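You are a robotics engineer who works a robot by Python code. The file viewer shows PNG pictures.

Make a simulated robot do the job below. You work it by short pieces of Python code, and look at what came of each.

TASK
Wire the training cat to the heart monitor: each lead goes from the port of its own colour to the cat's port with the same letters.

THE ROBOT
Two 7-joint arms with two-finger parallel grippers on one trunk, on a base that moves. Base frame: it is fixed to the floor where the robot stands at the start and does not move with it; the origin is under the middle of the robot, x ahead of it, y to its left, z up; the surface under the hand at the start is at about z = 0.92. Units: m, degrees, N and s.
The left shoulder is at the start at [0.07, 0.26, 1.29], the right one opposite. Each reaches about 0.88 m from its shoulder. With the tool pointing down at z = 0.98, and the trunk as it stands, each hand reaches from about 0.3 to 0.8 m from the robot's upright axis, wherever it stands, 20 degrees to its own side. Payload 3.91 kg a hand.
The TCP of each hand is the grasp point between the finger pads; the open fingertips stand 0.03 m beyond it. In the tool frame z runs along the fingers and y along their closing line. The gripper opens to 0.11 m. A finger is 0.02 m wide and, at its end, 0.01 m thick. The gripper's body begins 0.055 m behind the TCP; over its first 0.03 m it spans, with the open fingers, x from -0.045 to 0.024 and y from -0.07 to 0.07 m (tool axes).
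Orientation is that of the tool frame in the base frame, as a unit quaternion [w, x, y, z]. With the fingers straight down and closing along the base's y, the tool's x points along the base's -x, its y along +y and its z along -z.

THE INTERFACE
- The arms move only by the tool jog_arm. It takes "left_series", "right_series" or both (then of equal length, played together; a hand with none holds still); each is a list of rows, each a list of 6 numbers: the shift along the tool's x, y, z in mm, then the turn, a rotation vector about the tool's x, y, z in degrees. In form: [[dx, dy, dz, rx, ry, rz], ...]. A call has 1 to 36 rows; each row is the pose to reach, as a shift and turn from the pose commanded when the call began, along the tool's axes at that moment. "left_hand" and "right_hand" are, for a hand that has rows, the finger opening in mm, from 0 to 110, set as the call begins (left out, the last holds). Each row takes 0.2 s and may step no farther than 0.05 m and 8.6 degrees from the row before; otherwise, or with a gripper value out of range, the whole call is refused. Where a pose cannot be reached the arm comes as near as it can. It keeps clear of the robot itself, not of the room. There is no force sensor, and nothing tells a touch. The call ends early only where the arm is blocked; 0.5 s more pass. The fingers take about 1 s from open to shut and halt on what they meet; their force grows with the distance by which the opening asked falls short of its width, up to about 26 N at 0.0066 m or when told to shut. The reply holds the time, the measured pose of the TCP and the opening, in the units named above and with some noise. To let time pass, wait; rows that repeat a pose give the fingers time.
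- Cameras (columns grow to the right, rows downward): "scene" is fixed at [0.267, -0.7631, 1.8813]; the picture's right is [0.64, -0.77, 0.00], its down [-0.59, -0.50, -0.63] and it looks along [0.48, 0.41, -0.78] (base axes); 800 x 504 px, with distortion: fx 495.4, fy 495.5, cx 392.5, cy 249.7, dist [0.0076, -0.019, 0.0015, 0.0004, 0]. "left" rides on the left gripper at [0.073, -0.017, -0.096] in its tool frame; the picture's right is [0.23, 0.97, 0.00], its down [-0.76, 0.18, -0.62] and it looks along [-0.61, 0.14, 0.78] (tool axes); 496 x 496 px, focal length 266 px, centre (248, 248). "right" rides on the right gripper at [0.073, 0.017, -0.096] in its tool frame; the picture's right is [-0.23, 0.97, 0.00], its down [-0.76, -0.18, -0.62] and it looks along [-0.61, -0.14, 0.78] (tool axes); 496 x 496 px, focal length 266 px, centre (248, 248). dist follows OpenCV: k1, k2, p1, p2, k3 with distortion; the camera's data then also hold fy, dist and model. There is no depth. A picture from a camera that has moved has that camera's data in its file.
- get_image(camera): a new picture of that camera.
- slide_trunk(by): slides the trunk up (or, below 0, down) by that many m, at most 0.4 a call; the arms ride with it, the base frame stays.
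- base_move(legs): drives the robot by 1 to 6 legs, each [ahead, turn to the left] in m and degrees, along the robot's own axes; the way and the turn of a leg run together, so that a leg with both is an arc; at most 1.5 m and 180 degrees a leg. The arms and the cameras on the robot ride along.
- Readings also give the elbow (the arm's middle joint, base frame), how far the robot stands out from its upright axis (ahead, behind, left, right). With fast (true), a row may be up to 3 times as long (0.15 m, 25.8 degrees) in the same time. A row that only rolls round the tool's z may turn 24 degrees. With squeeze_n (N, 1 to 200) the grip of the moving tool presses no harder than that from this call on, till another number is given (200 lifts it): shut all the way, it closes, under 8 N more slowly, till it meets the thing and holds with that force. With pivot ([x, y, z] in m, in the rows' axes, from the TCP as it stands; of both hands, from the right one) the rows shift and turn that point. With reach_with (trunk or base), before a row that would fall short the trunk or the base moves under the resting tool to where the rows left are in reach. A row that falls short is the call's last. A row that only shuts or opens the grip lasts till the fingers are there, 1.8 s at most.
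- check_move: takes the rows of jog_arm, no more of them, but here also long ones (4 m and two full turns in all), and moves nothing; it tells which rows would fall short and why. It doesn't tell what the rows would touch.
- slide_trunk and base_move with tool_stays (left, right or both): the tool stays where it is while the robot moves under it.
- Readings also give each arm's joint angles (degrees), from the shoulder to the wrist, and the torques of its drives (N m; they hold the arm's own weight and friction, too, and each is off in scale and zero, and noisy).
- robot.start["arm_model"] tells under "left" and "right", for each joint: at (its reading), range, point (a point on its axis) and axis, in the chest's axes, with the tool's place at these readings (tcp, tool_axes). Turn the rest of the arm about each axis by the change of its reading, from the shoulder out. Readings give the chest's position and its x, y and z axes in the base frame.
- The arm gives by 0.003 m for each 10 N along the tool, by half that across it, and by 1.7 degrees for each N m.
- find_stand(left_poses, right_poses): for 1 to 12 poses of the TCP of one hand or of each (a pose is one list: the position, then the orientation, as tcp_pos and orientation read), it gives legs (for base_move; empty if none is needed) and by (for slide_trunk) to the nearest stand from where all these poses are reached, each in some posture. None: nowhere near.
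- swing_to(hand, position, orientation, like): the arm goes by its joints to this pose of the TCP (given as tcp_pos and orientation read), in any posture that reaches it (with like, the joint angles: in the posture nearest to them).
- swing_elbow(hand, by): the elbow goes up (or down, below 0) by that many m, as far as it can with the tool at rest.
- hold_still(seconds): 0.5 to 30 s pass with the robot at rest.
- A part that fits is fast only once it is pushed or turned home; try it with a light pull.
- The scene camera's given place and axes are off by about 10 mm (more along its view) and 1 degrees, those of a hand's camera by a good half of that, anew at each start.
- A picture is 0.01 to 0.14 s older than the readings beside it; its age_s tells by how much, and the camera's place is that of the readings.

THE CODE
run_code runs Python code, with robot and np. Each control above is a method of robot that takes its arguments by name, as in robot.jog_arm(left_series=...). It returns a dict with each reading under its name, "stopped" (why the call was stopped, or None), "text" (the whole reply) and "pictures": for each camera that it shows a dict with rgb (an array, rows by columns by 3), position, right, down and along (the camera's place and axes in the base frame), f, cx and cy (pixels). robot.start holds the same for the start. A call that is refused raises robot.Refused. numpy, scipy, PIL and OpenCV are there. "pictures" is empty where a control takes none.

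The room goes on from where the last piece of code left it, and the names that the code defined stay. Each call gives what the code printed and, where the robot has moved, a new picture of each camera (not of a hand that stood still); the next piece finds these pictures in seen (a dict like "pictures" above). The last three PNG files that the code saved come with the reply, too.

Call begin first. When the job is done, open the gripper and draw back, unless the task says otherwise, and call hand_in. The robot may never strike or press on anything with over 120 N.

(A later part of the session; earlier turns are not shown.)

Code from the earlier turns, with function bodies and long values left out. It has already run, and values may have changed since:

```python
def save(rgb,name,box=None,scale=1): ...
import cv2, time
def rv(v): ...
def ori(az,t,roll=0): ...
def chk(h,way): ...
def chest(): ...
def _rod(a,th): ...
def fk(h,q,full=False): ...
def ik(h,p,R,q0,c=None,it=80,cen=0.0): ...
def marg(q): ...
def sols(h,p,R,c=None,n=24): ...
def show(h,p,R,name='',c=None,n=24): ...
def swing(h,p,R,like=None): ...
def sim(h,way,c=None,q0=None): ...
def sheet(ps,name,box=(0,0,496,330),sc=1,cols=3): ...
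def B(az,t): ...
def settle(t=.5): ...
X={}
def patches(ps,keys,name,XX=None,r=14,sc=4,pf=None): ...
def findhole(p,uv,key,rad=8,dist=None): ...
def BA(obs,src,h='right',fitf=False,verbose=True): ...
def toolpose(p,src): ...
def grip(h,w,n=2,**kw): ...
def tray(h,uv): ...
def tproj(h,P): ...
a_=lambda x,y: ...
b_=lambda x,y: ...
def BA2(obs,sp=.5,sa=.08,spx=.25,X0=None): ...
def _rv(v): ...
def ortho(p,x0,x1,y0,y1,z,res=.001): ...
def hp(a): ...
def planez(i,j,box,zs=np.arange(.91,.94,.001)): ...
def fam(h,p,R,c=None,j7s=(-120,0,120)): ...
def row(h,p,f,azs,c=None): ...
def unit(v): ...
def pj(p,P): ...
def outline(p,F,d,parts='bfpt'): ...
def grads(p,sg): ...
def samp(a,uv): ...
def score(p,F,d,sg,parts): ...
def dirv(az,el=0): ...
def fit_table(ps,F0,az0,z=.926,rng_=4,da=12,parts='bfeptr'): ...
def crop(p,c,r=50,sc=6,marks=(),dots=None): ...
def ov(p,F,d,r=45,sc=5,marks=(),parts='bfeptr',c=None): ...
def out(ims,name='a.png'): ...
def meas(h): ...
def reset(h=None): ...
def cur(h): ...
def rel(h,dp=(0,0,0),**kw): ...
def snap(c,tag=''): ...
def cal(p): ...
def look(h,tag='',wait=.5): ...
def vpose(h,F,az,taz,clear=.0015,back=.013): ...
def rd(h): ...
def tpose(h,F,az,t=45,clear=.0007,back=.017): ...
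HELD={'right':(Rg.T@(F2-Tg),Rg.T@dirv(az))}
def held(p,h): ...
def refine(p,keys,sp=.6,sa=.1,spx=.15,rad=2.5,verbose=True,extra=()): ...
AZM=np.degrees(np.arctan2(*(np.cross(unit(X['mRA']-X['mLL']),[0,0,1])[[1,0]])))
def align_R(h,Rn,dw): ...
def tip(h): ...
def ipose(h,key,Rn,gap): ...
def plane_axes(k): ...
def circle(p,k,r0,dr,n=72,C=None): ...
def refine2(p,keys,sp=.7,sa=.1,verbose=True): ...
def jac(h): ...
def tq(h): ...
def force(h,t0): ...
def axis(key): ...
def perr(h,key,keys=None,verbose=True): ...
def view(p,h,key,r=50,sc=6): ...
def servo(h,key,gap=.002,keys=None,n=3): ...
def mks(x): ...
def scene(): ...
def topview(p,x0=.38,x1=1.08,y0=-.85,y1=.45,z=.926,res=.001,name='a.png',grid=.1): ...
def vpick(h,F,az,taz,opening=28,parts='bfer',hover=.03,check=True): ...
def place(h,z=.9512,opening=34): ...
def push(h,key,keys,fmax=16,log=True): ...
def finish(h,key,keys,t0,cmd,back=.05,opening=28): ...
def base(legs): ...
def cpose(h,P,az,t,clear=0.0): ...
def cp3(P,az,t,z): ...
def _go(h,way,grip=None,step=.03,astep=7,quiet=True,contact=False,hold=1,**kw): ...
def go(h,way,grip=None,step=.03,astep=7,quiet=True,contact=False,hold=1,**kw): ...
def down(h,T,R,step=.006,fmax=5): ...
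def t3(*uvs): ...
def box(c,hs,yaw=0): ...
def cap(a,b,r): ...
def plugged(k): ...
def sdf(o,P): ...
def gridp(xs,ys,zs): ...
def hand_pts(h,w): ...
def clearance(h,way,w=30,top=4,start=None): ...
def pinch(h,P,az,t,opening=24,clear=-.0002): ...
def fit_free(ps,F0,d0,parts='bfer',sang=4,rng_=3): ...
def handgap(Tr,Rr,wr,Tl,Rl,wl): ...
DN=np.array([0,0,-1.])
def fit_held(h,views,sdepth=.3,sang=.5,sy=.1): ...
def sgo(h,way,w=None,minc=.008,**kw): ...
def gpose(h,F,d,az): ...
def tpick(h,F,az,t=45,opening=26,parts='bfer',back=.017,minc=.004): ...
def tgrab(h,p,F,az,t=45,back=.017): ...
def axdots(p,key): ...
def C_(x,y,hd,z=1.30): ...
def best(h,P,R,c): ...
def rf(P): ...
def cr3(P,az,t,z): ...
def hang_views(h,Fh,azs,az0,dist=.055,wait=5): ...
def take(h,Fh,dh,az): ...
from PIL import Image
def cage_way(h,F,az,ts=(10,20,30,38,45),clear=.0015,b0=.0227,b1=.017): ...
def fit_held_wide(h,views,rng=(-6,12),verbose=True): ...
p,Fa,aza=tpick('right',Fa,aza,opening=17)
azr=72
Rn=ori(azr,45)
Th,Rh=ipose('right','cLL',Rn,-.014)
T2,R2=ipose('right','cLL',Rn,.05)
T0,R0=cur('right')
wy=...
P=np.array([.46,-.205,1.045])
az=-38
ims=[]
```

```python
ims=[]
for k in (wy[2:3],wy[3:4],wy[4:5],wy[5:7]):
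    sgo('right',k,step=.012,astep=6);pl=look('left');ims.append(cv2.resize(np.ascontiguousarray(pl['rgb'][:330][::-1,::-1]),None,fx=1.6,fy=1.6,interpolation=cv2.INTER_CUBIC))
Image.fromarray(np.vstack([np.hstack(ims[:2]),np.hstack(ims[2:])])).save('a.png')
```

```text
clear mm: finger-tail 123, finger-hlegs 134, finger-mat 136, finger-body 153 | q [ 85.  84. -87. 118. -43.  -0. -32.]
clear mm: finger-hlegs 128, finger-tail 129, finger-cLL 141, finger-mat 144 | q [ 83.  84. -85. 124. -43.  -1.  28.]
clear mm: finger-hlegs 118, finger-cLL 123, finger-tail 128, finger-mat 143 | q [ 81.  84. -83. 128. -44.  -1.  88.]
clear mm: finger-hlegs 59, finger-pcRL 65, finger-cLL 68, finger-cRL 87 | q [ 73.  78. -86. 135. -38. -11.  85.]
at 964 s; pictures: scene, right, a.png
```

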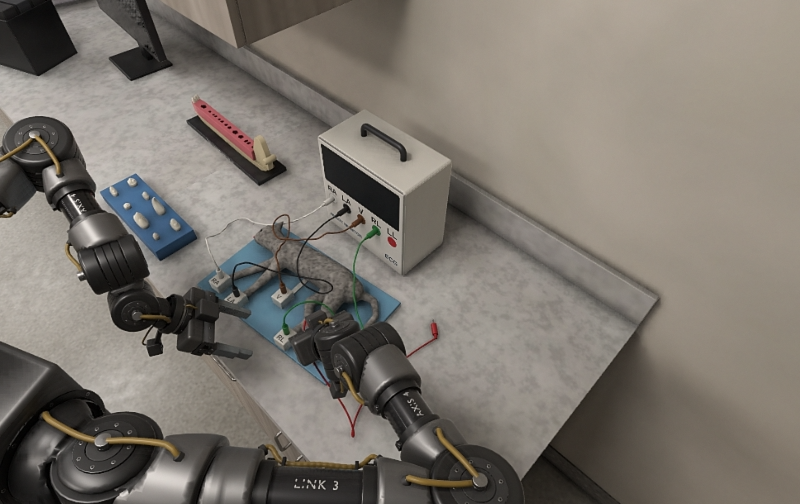

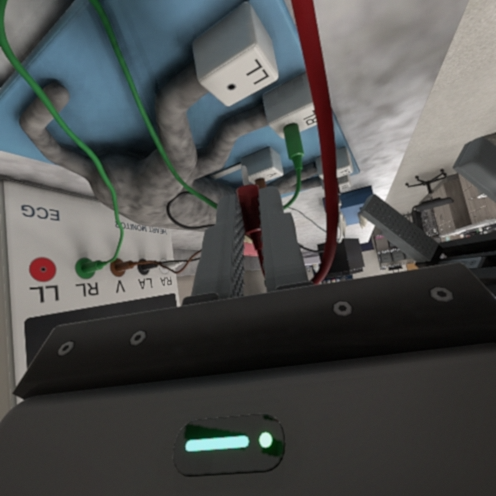

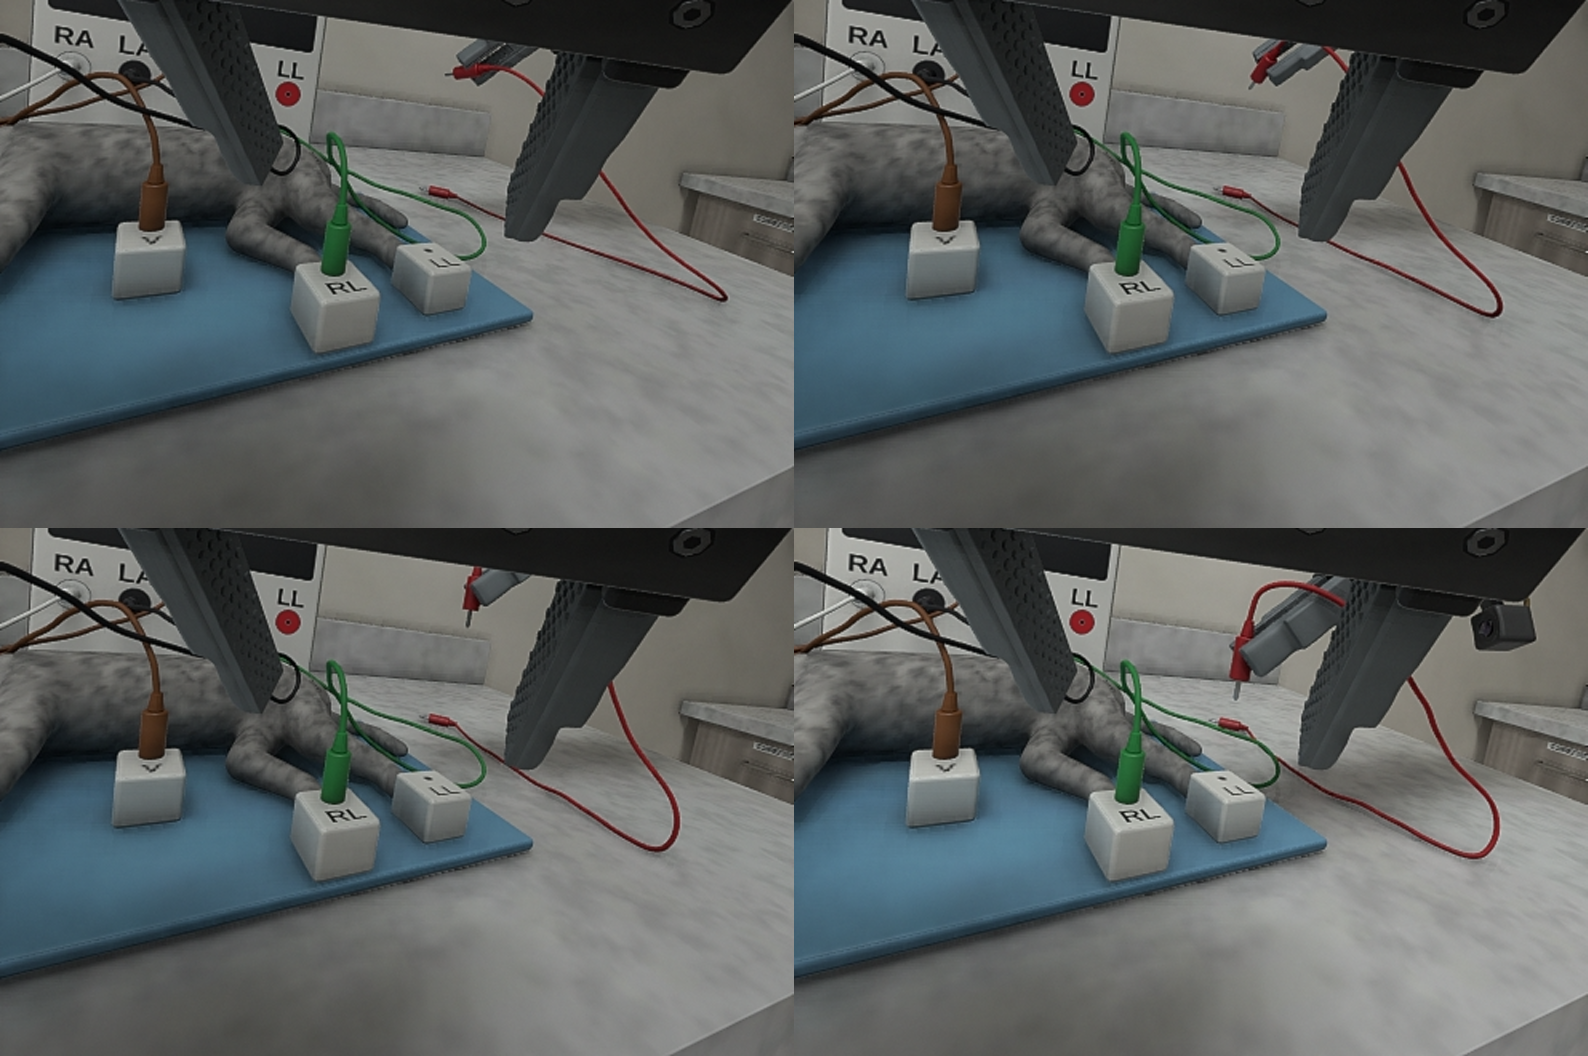

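```python
T3,R3=ipose('right','cLL',Rn,.014)
sgo('right',[(T3,R3)],step=.012)
p,dep,lat=perr('right','cLL',['cLL'])
pl=refine2(look('left',wait=0),['cLL','mLL'])
Hn=fit_held('right',[(p,p,'hfpt'),(p,pl,'hfptr')],sdepth=1.0,sang=1.0);print(HELD['right'],Hn)
out([view(p,'right','cLL',r=40,sc=7),ov(pl,*held(p,'right'),r=35,sc=8,parts='hfptr',marks=axdots(pl,'cLL'),c=np.round(pj(pl,X['cLL']+[0,0,.028])[0]))[::-1,::-1]])
```

```text
clear mm: finger-hlegs 24, finger-cLL 32, finger-pcRL 52, finger-cRL 62 | q [ 68.  76. -90. 132. -30. -14.  78.]
refine right [ 0.77 -0.3  -0.09 -0.01 -0.01 -0.  ] {'cLL': 0.01}
depth -14.09 lateral [ 0.77 -0.39  0.  ] tilt [-0.04 -0.01  0.  ]
refine left [ 1.02 -0.04  0.19  0.02 -0.04 -0.17] {'cLL': 0.04, 'mLL': 0.07}
held fit [ 0.22 -0.17  0.42  0.06]
(array([ 0.0074, -0.0002,  0.0382]), array([ 0.7059, -0.    ,  0.7083])) (array([ 0.0072, -0.0001,  0.0387]), array([0.7052, 0.    , 0.709 ]))
at 966 s; pictures: scene, right, a.png
```

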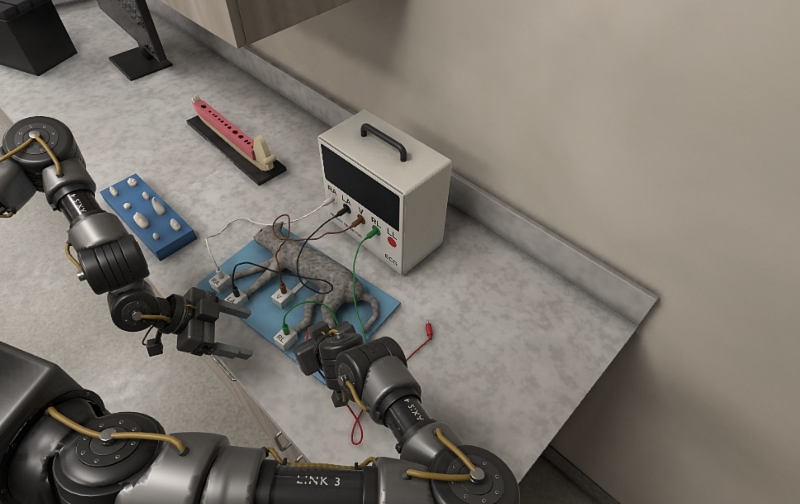

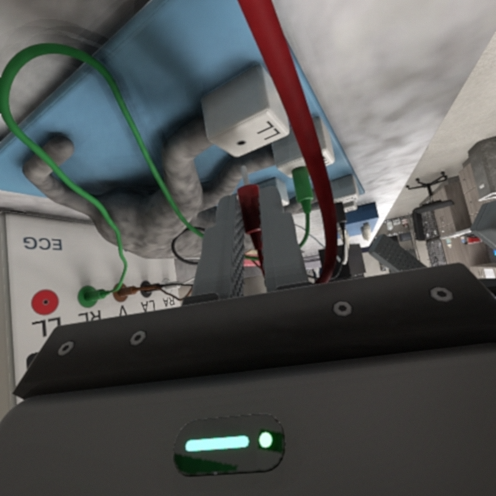

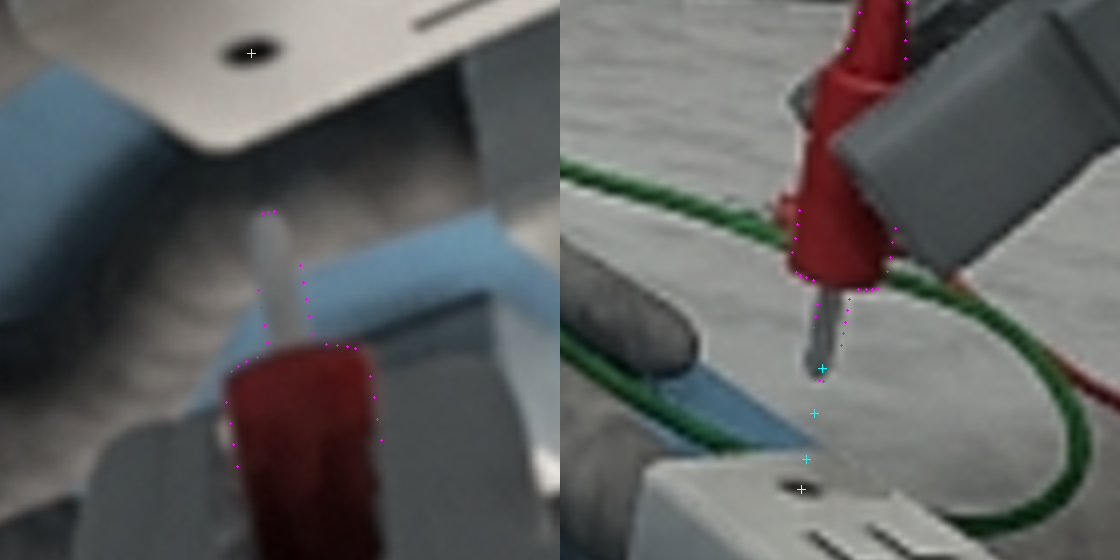

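```python
HELD['right']=Hn
p,dep,lat=servo('right','cLL',gap=.0025,keys=['cLL'],n=3)
pl=refine2(look('left',wait=0),['cLL','mLL'])
ims=[robot.get_image(camera='left')['pictures']['left']['rgb'].astype(float) for i in range(3)]
pl['rgb']=np.clip(np.mean(ims,0)*1.4,0,255).astype(np.uint8)
c=np.round(pj(pl,X['cLL']+[0,0,.009])[0])
out([view(p,'right','cLL',r=30,sc=8),ov(pl,*held(p,'right'),r=16,sc=15,parts='hfpt',marks=axdots(pl,'cLL'),c=c)[::-1,::-1],crop(pl,c,16,15)[::-1,::-1]])
```

```text
refine right [ 0.83 -0.32 -0.1  -0.01 -0.01 -0.  ] {'cLL': 0.01}
depth -13.85 lateral [0.94 0.03 0.  ] tilt [-0.03  0.04  0.  ]
refine right [ 0.43 -0.35 -0.33 -0.01 -0.01 -0.  ] {'cLL': 0.01}
depth -2.13 lateral [-0.4  -0.12  0.  ] tilt [-0.02  0.08  0.  ]
refine right [ 0.82 -0.41 -0.24 -0.01 -0.01 -0.  ] {'cLL': 0.01}
depth -2.91 lateral [0.57 0.34 0.  ] tilt [-0.04  0.09  0.  ]
refine right [ 0.59 -0.39 -0.29 -0.01 -0.01 -0.  ] {'cLL': 0.01}
depth -2.37 lateral [-0.4   0.21  0.  ] tilt [-0.03  0.05  0.  ]
refine left [ 0.88 -0.08  0.2   0.01 -0.02 -0.14] {'cLL': 0.04, 'mLL': 0.06}
at 971 s; pictures: scene, right, a.png
```

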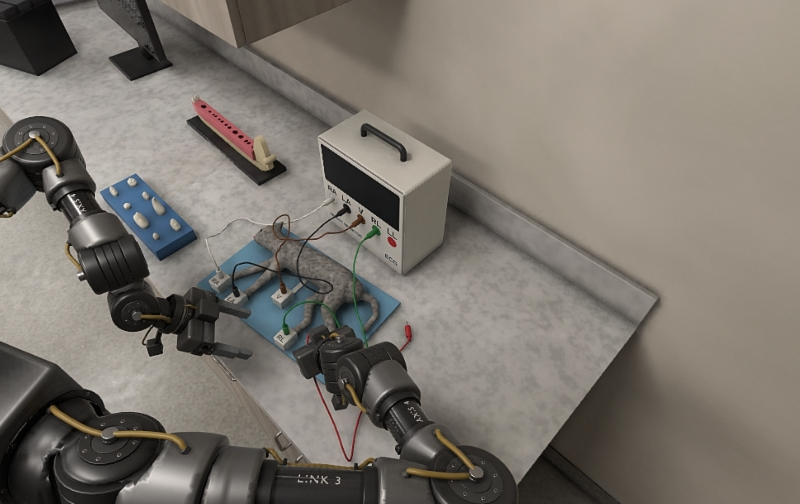

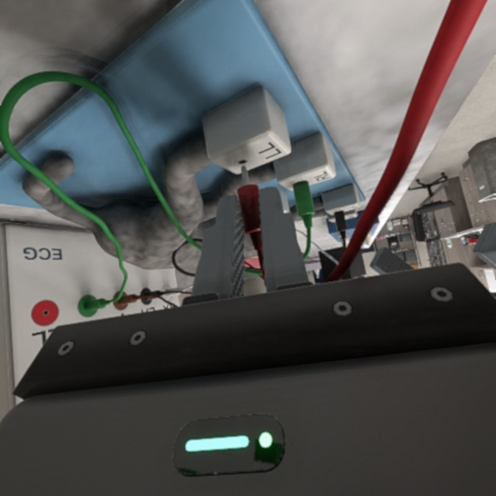

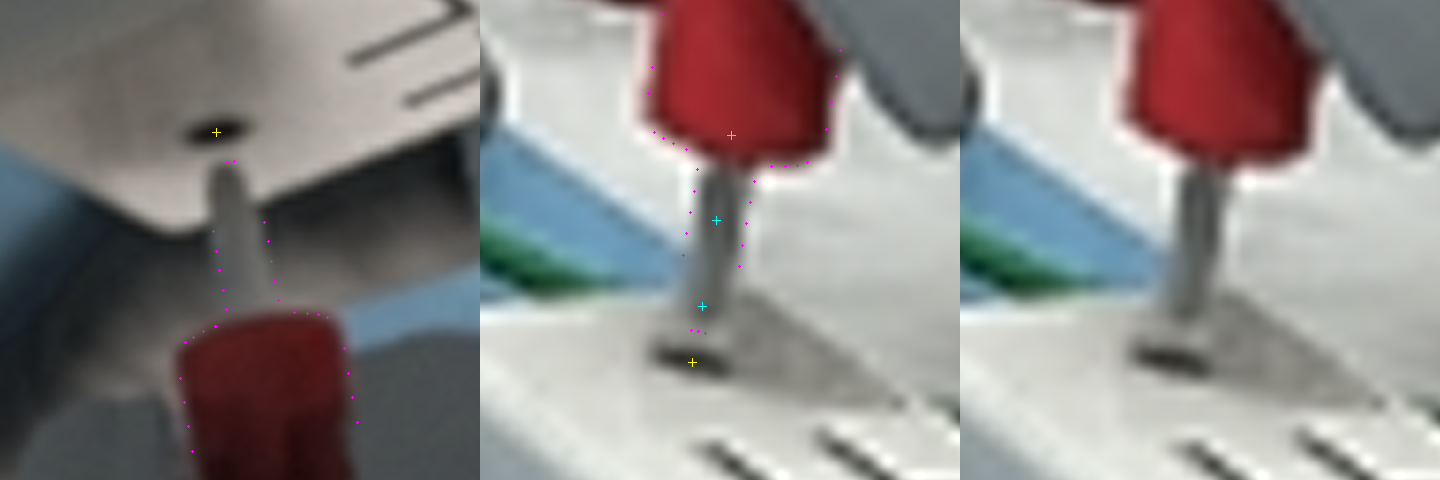

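```python
rel('right',(.00015,0,0),contact=True)
import io,contextlib
b=io.StringIO()
with contextlib.redirect_stdout(b): ok,t0,cmd,dep,ims=push('right','cLL',['mLL'])
print(b.getvalue().replace('no landmarks\n',''))
print(ok,cmd,dep)
out(ims[-5:])
```

```text
depth -2.54 lateral [-0.72  0.28  0.  ] tilt [-0.05  0.06  0.  ]
cmd 0.5 force [-0.2 -0.3  0.1] depth 0.06 lateral [-0.36 -0.09  0.  ] tilt [-0.    0.07  0.  ]
cmd 3.5 force [ 0.6  0.3 -0.8] depth 2.99 lateral [-0.45  0.43  0.  ] tilt [0.01 0.06 0.  ]
cmd 6.5 force [-0.1 -1.4 -2.6] depth 4.93 lateral [-0.28  0.58  0.  ] tilt [0.   0.23 0.  ]
cmd 9.5 force [-0.9 -2.5 -1.5] depth 8.89 lateral [-0.86  0.42  0.  ] tilt [0.02 0.19 0.  ]
cmd 11.5 force [-0.4 -1.6 -4.2] depth 9.19 lateral [-0.44  1.13  0.  ] tilt [0.19 0.35 0.  ]
cmd 13.5 force [-1.2 -2.7 -5. ] depth 9.86 lateral [0.1  1.22 0.  ] tilt [0.25 0.5  0.  ]
cmd 15.5 force [-1.1 -1.9 -7.5] depth 11.00 lateral [-0.91  0.99  0.  ] tilt [0.25 0.59 0.  ]
cmd 17.5 force [-1.  -1.  -6.3] depth 14.53 lateral [-0.93  1.52  0.  ] tilt [0.17 0.48 0.  ]
cmd 19.5 force [-1.7 -2.1 -6.9] depth 14.73 lateral [-0.05  1.19  0.  ] tilt [0.3  0.59 0.  ]
cmd 21.5 force [ -1.4  -0.8 -12.9] depth 14.25 lateral [-0.51  1.07  0.  ] tilt [0.41 0.9  0.01]

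True 0.02145838021914813 0.014245095573492517
at 987 s; pictures: scene, right, a.png
```

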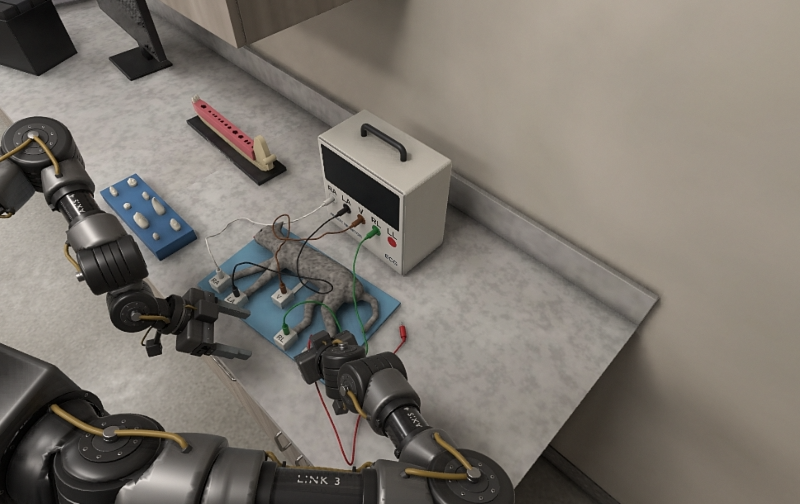

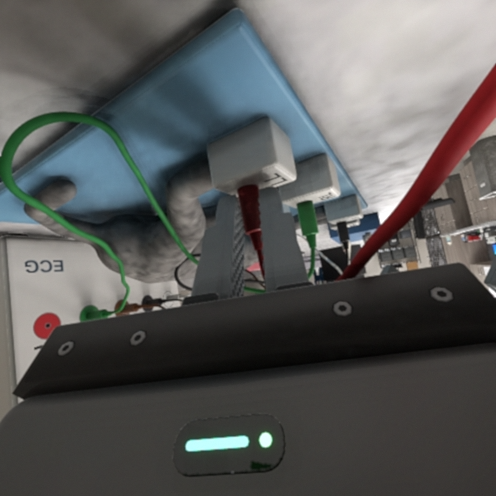

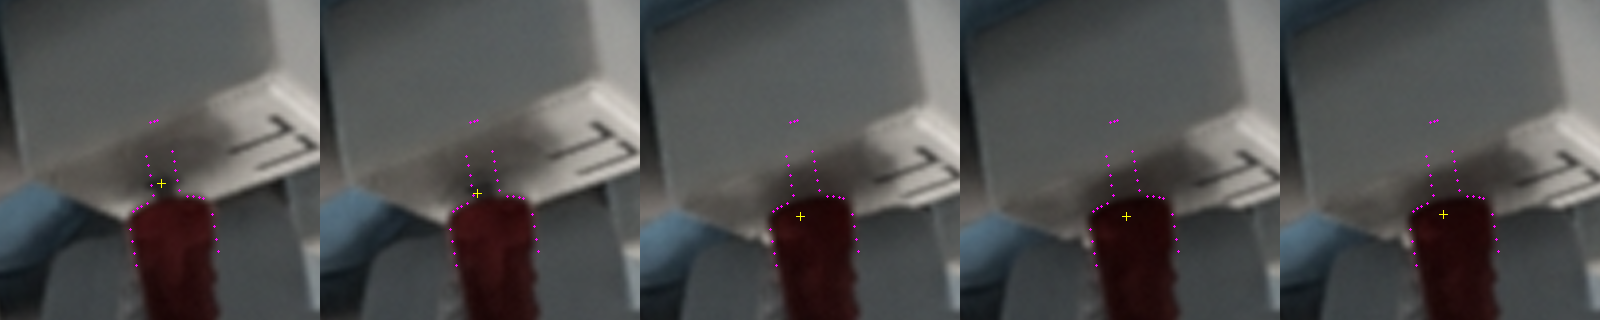

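```python
im=finish('right','cLL',['mLL'],t0,cmd,back=.05,opening=24)
plugged('cLL')
pl=look('left',wait=0)
out([im,ov(pl,X['cLL']-[0,0,.0004],DN,r=50,sc=5,parts='bfer')[::-1,::-1]])
save(np.ascontiguousarray(pl['rgb'][:330][::-1,::-1]),'b.png',scale=2.4)
```

```text
cmd 0.0122 force [-1.2 -0.7  5.6] no landmarks
no landmarks
depth 14.69 lateral [-0.55  0.79  0.  ] tilt [-0.17 -0.21  0.  ]
cmd 0.0143 force [-1.  -2.3  6.1] no landmarks
no landmarks
depth 14.53 lateral [-0.49  0.54  0.  ] tilt [-0.08  0.04  0.  ]
right err mm [-0.1 -0.3  0.1] deg [-0.02  0.12  0.01] q [ 65.8  82.8 -88.5 133.7 -29.8  -9.9  75.2] w 0.0245
refine right [ 0.02 -0.01  0.27  0.01 -0.03 -0.  ] {'mLL': 0.01}
at 993 s; pictures: scene, right, a.png, b.png
```

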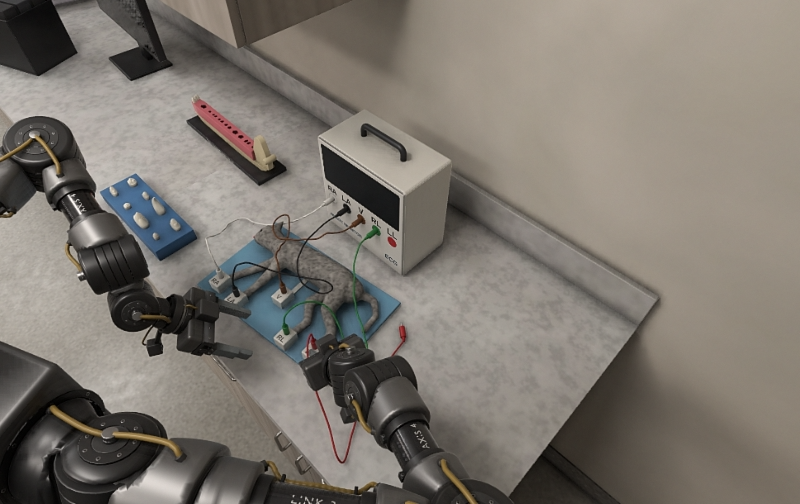

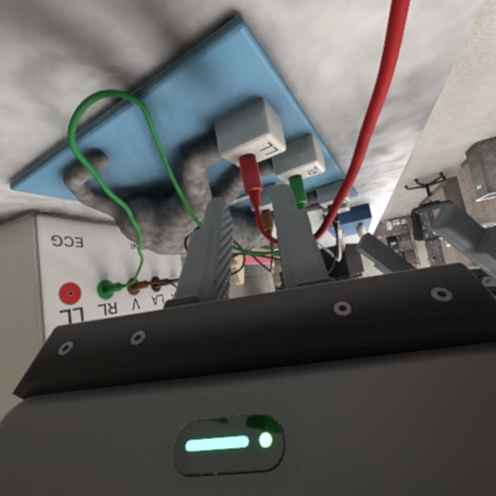

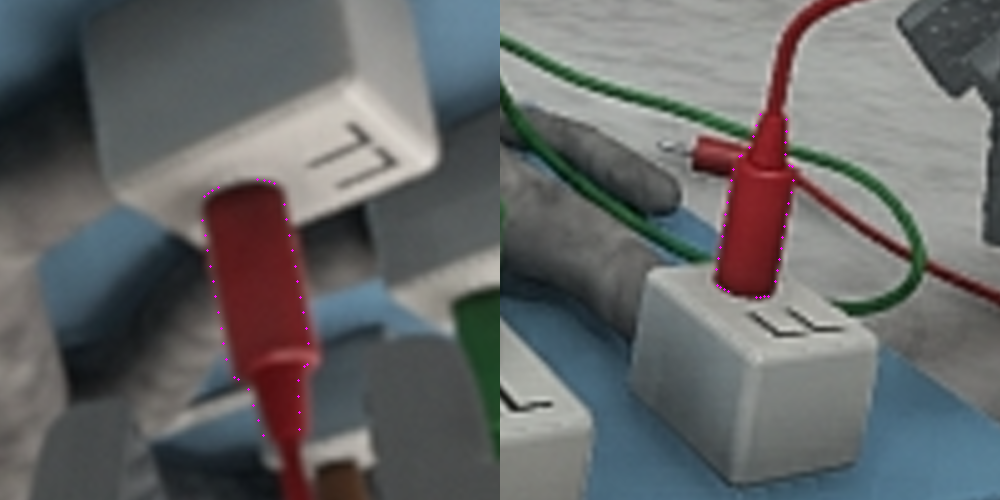

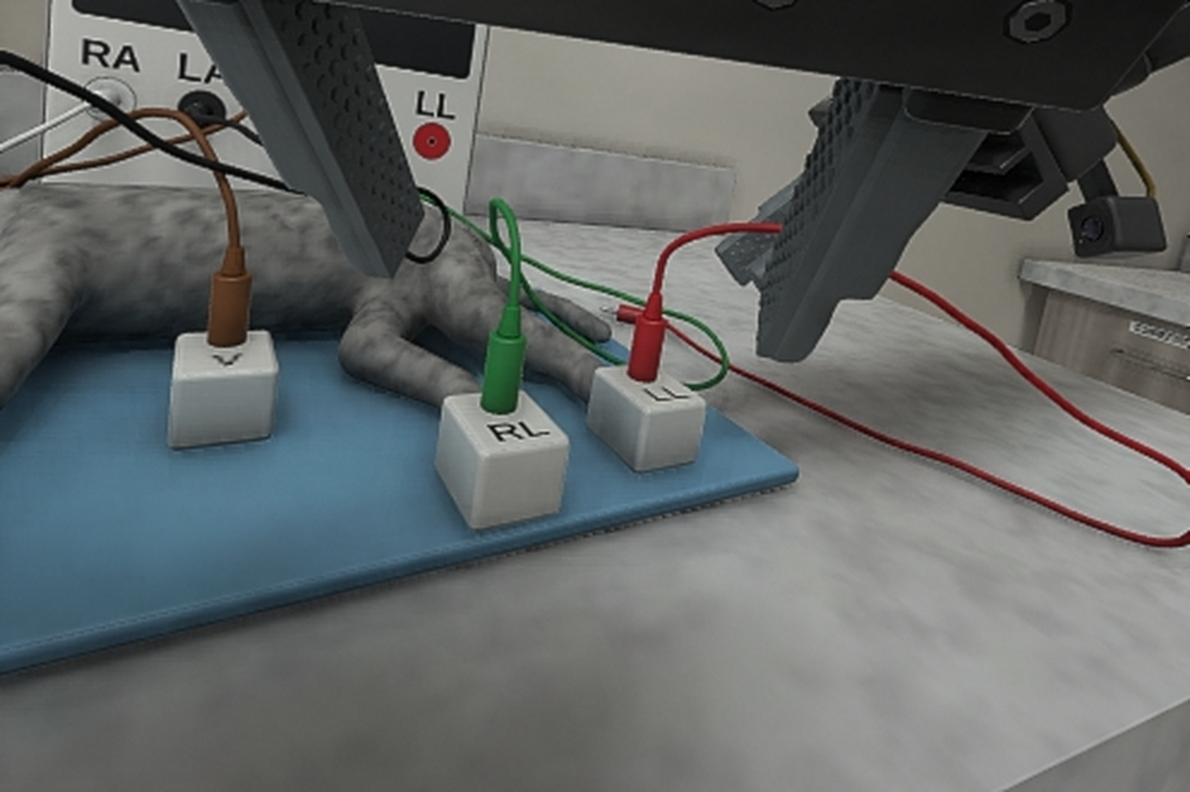

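```python
T,R=cur('right')
sgo('right',[(T-R[:,2]*.035+dirv(azr-90)*.015,R)],step=.008)
p=look('right');pl=look('left',wait=0)
Image.fromarray(np.hstack([pl['rgb'][:330][::-1,::-1],p['rgb'][:330][::-1,::-1]])).resize((1984,660),Image.LANCZOS).save('h.png')
```

```text
clear mm: finger-pcLL 35, finger-cLL 51, finger-hlegs 62, finger-mat 80 | q [ 68.  88. -85. 133. -33.  -3.  76.]
at 995 s; pictures: scene, right, h.png
```

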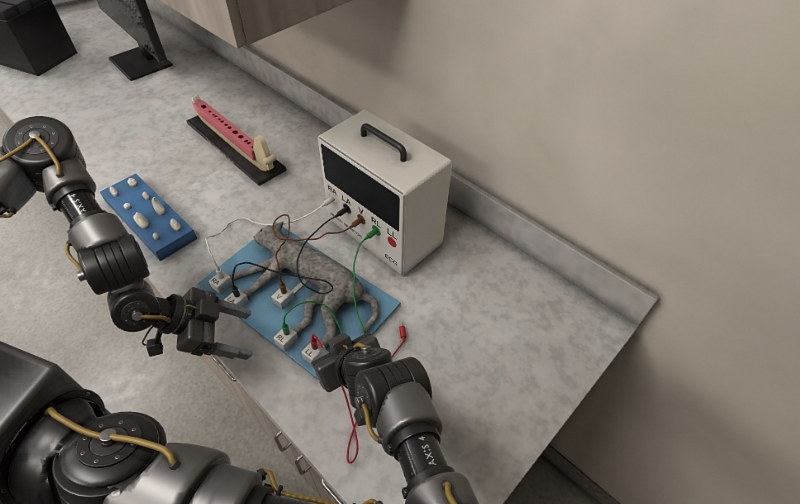

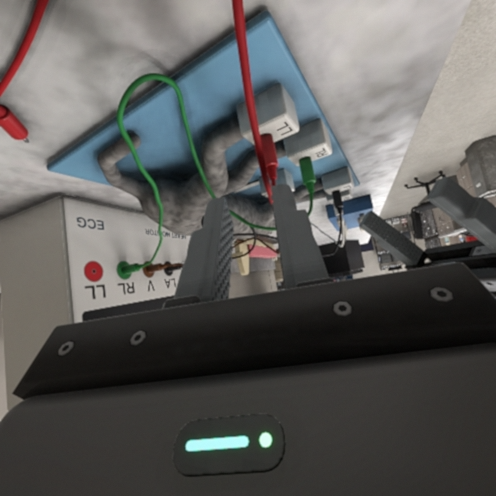

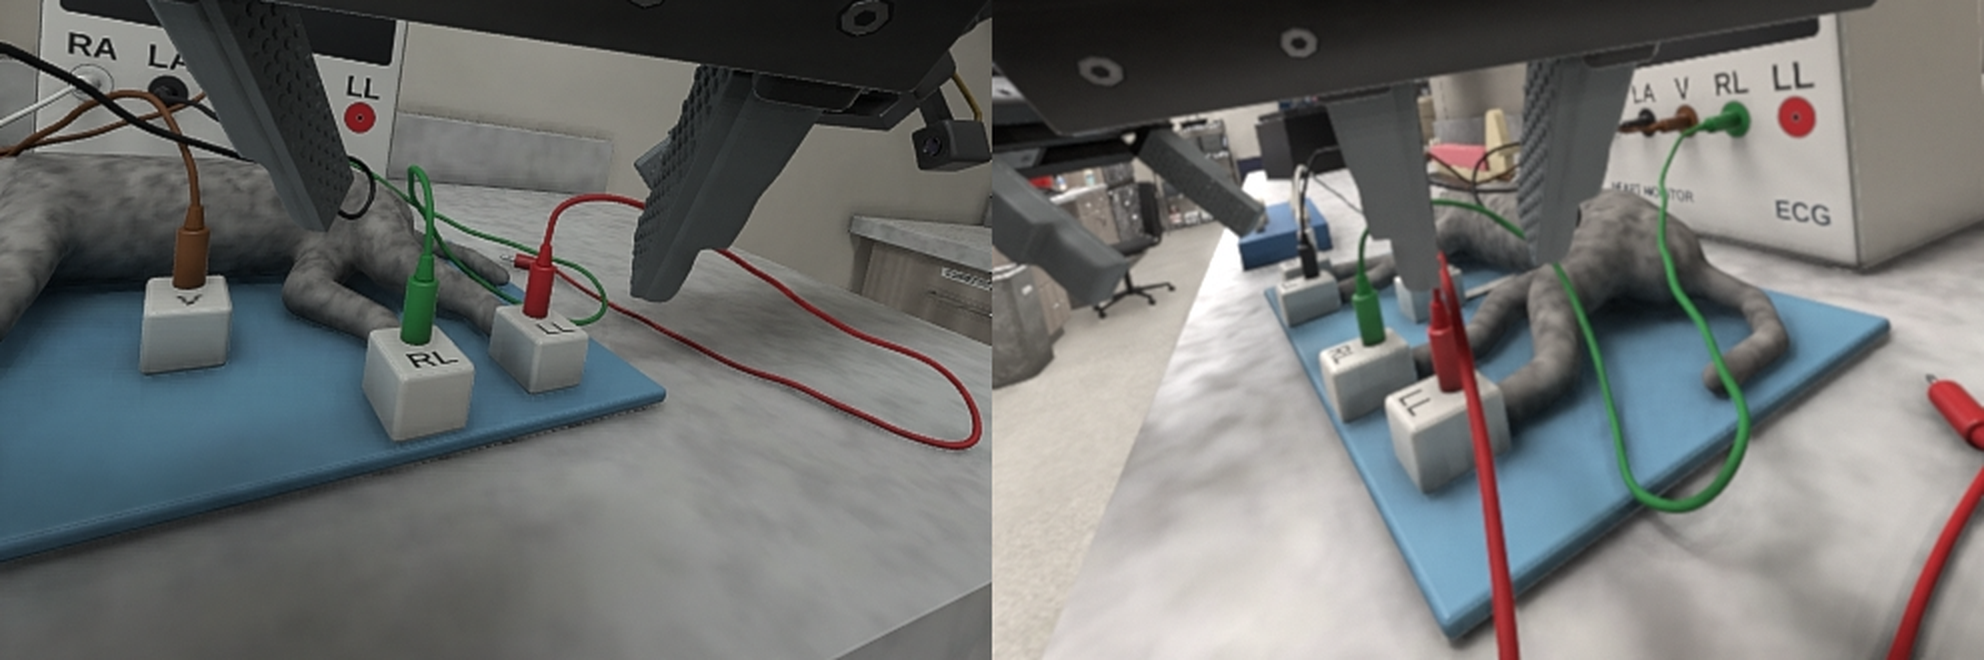

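```python
T,R=cur('right')
wy=[(T+[.005,-.01,.07],R),([.60,-.43,1.13],B(60,45)@rv([0,0,120])),([.63,-.46,1.12],B(52,45)@rv([0,0,60])),([.67,-.47,1.06],B(45,42))]
sgo('right',wy,grip=40,step=.02,astep=8)
p=look('right');s=scene()
topview(p,.6,.85,-.55,-.3,z=.926,res=.0003,grid=.05)
```

```text
clear mm: finger-pcLL 68, finger-cLL 88, finger-hlegs 98, finger-mat 110 | q [ 66.  87. -77. 118. -39.  -8. -90.]
at 1001 s; pictures: scene, right, a.png
```

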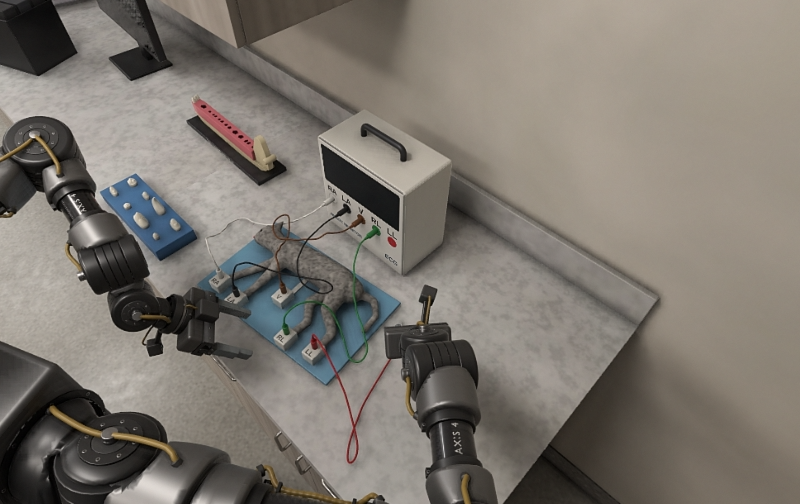

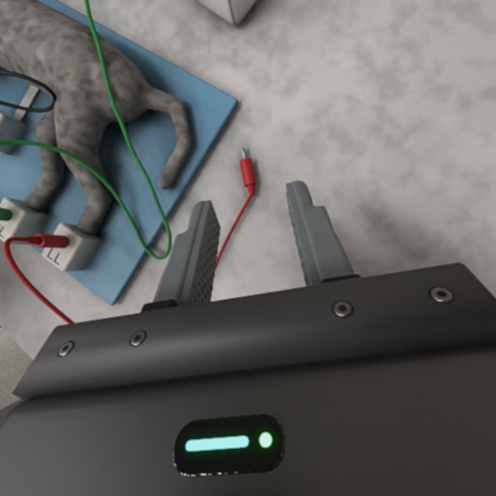

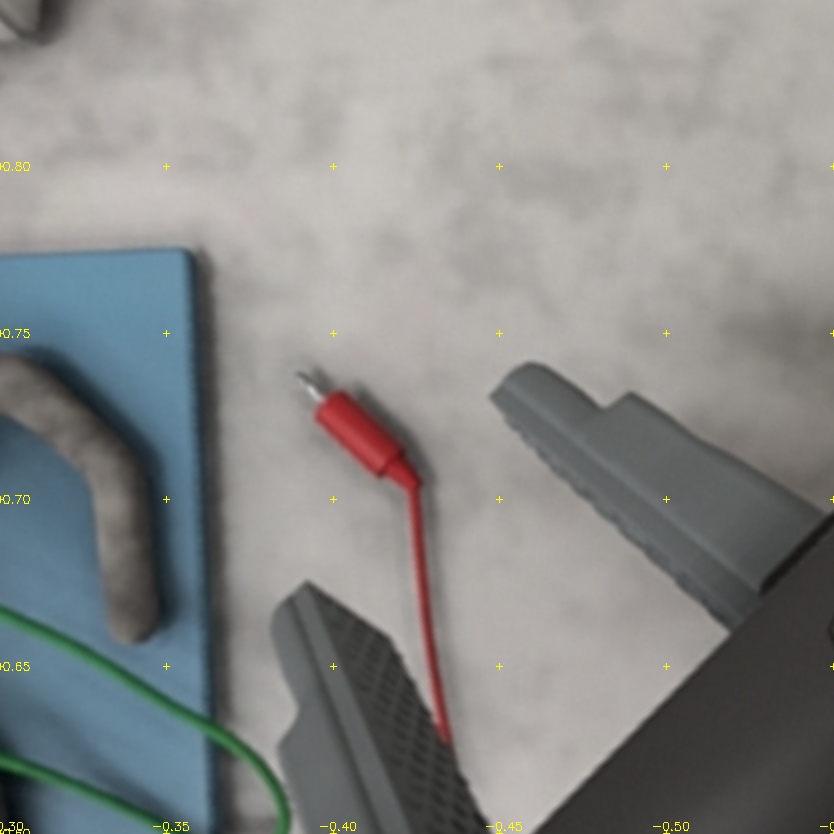

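```python
Fb,azb,sc_=fit_table([p],[.728,-.399],48,rng_=4,da=12,parts='bfer');print(Fb,azb,sc_)
p,Fb,azb=tpick('right',Fb,azb,opening=24)
im0=ov(p,Fb,dirv(azb),r=50,sc=4)
w,ims=tgrab('right',p,Fb,azb)
out([im0]+ims)
```

```text
[ 0.7281 -0.399   0.926 ] 47.32881758331046 5.439569075094376
clear mm: finger-mat 22, body-counter 36, finger-tail 46, body-mat 63 | q [  56.   74.  -84.  104.  -20.  -10. -102.]
clear mm: finger-mat 30, finger-tail 42, body-counter 58, body-mat 77 | q [  57.   75.  -81.  106.  -24.  -10. -100.]
fit [ 0.7276 -0.3982  0.926 ] 47.4 5.4 moved [-0.5  0.8  0. ]
width 0.0116 held (array([ 0.0067, -0.    ,  0.0379]), array([ 0.7063, -0.0004,  0.7079]))
held fit [-0.36  0.19  0.03 -0.  ]
at 1010 s; pictures: scene, right, a.png
```

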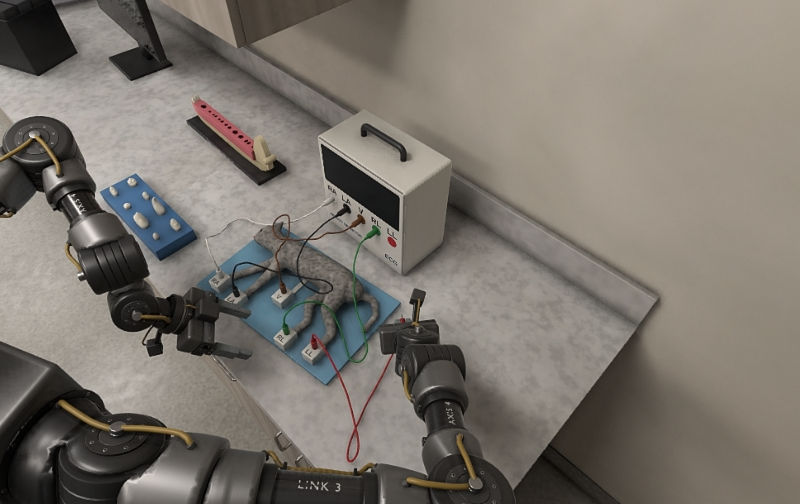

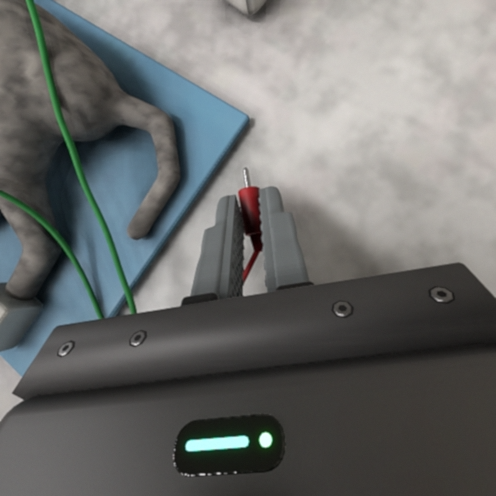

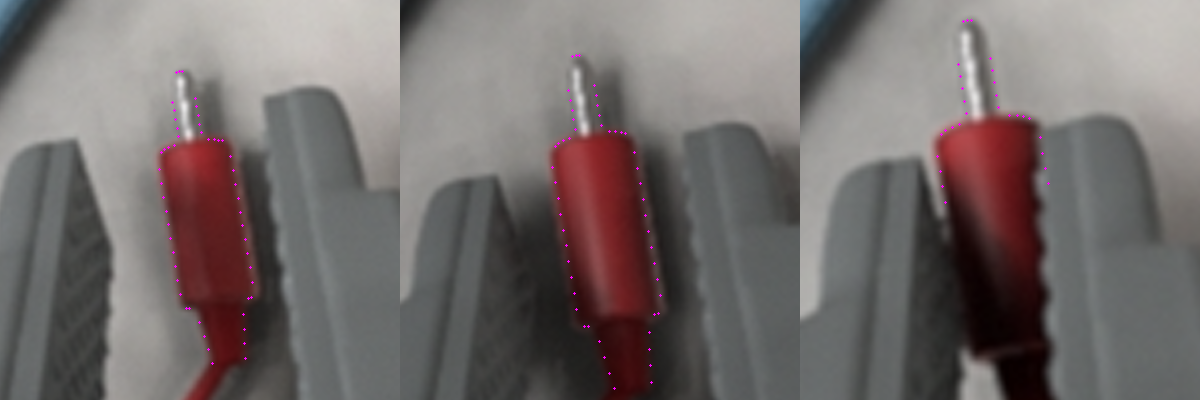

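```python
Rn=B(AZM,45)
Th,Rh=ipose('right','mLL',Rn,-.014);T2,R2=ipose('right','mLL',Rn,.04);T3,R3=ipose('right','mLL',Rn,.012)
T0,R0=cur('right')
wy=[(T0+[0,-.005,.07],B(40,45)),([.73,-.36,1.09],B(15,45)),(T2+[0,0,.035],R2),(T3,R3)]
print(sim('right',wy+[(Th,Rh)]));clearance('right',wy+[(Th,Rh)],26);print(chk('right',wy+[(Th,Rh)]))
print(handgap(T2,R2,12,*cur('left'),80))
sgo('right',wy,step=.012,astep=4)
KK=['mLL','mRL','mV']
p,dep,lat=perr('right','mLL',KK)
pl=look('left',wait=0)
out([view(p,'right','mLL',r=40,sc=7)])
save(np.ascontiguousarray(pl['rgb'][:330][::-1,::-1]),'b.png',scale=2.4)
```

```text
(array([  99.,   31., -118.,   92.,  -61.,  -38.,   -7.]), 9, np.float64(0.0))
clear mm: finger-monitor 3, finger-pmRL 16, cam-monitor 25, finger-mat 48 | q [  99.   31. -118.   92.  -61.  -38.   -7.]
every row is in reach
[(103, 'wrist', 'body'), (129, 'wrist', 'finger'), (138, 'body', 'finger')]
clear mm: finger-pmRL 27, finger-monitor 29, cam-monitor 51, finger-mat 51 | q [ 100.   31. -120.   98.  -65.  -39.    0.]
refine right [ 0.83  0.2   0.43  0.02 -0.01 -0.03] {'mLL': 0.01, 'mRL': 0.02, 'mV': 0.03}
depth -10.49 lateral [-0.02 -0.3   0.73] tilt [-0.01 -0.16 -0.08]
at 1016 s; pictures: scene, right, a.png, b.png
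```

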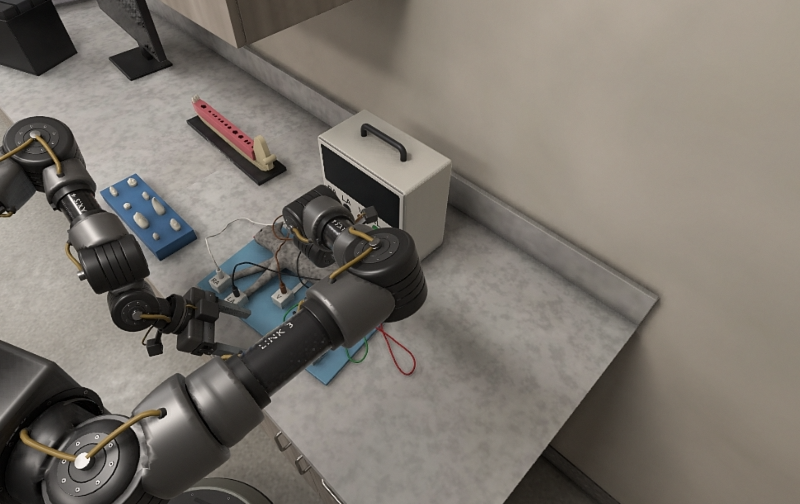

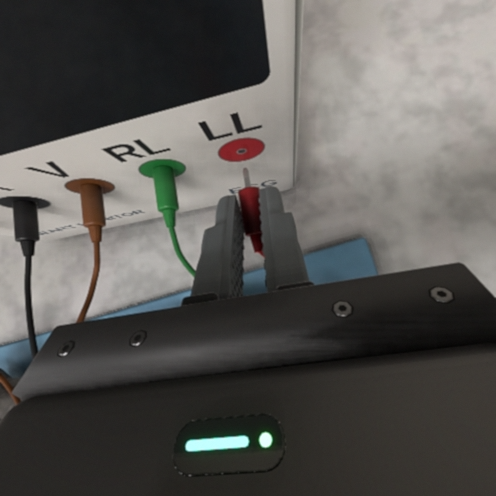

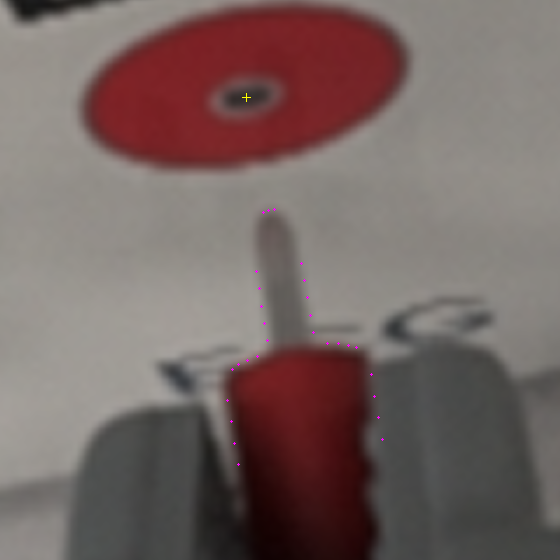

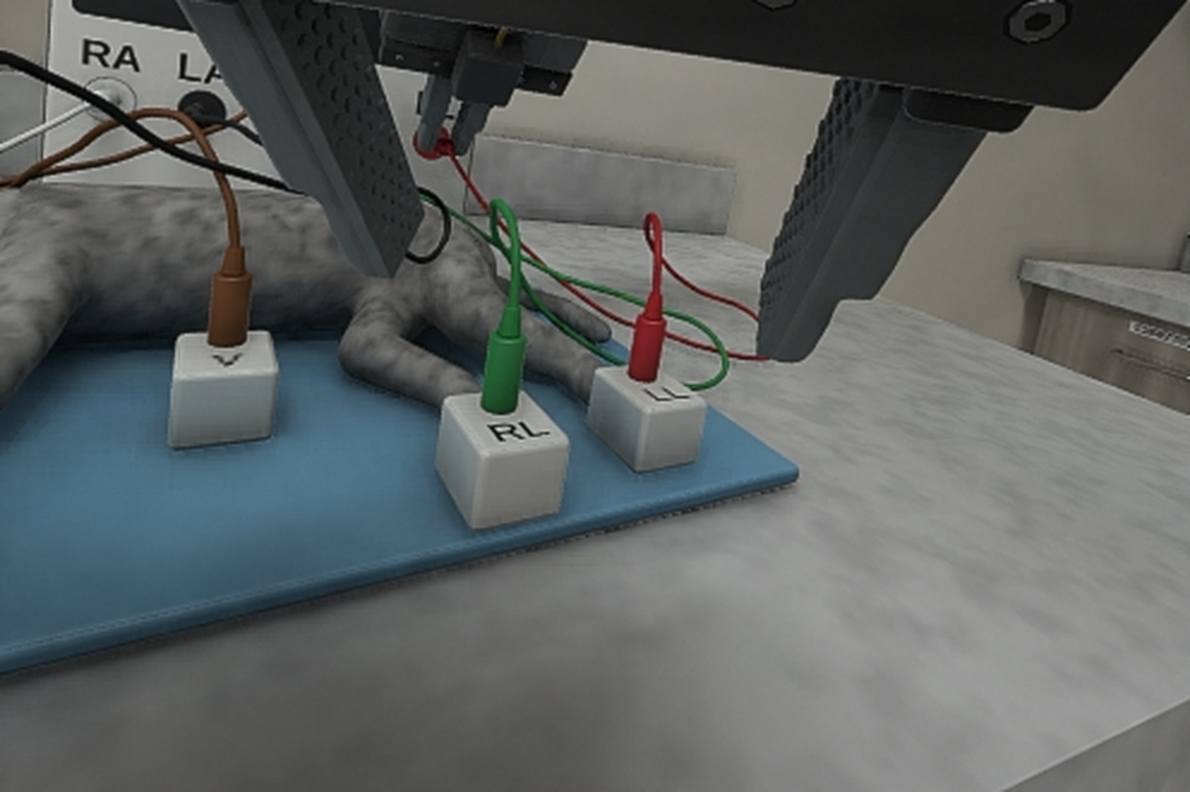

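```python
p,dep,lat=servo('right','mLL',gap=.0025,keys=KK,n=3)
im0=view(p,'right','mLL',r=40,sc=4)
assert np.linalg.norm(lat)<.0006
ok,t0,cmd,dep,ims=push('right','mLL',['mRL','mV'])
print(ok,cmd,dep)
out([im0]+ims[-4:])
```

```text
refine right [ 0.84  0.27  0.45  0.03 -0.01 -0.03] {'mLL': 0.03, 'mRL': 0.04, 'mV': 0.02}
depth -10.51 lateral [-0.02 -0.31  0.77] tilt [-0.01 -0.16 -0.08]
refine right [ 0.61  0.16  0.52  0.04 -0.01 -0.05] {'mLL': 0.05, 'mRL': 0.08, 'mV': 0.02}
depth -2.42 lateral [-0.01 -0.11 -0.2 ] tilt [-0.01 -0.14 -0.03]
depth -2.40 lateral [-0.01 -0.15 -0.14] tilt [-0.01 -0.11 -0.05]
cmd 0.6 force [-0.3  0.2  0.4] depth 0.33 lateral [ 0.01  0.11 -0.7 ] tilt [-0.01 -0.12 -0.07]
cmd 3.6 force [0.5 0.9 0.2] depth 2.89 lateral [ 0.    0.05 -0.02] tilt [-0.02 -0.21 -0.04]
cmd 6.6 force [ 3.8  0.8 -0.9] depth 4.49 lateral [ 0.01  0.09 -0.15] tilt [-0.01 -0.15 -0.16]
cmd 9.6 force [2.1 0.2 0.2] depth 7.46 lateral [ 0.01  0.09 -0.13] tilt [-0.01 -0.17 -0.15]
cmd 12.6 force [ 6.4  0.4 -0.2] depth 8.67 lateral [-0.   -0.02  0.01] tilt [-0.01 -0.11 -0.31]
cmd 14.6 force [ 9.3  0.6 -0.4] depth 9.76 lateral [ 0.    0.03 -0.08] tilt [-0.01 -0.07 -0.57]
cmd 16.6 force [9.5 0.1 1.2] depth 10.53 lateral [ 0.01  0.1  -0.16] tilt [-0.01 -0.09 -0.62]
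cmd 18.6 force [ 8.7  0.9 -0. ] depth 14.37 lateral [ 0.01  0.08 -0.14] tilt [-0.01 -0.1  -0.47]
cmd 20.6 force [13.   0.6 -0.1] depth 14.55 lateral [ 0.01  0.13 -0.32] tilt [-0.    0.02 -0.65]
True 0.02059913266515713 0.014554984809314232
at 1031 s; pictures: scene, right, a.png
```

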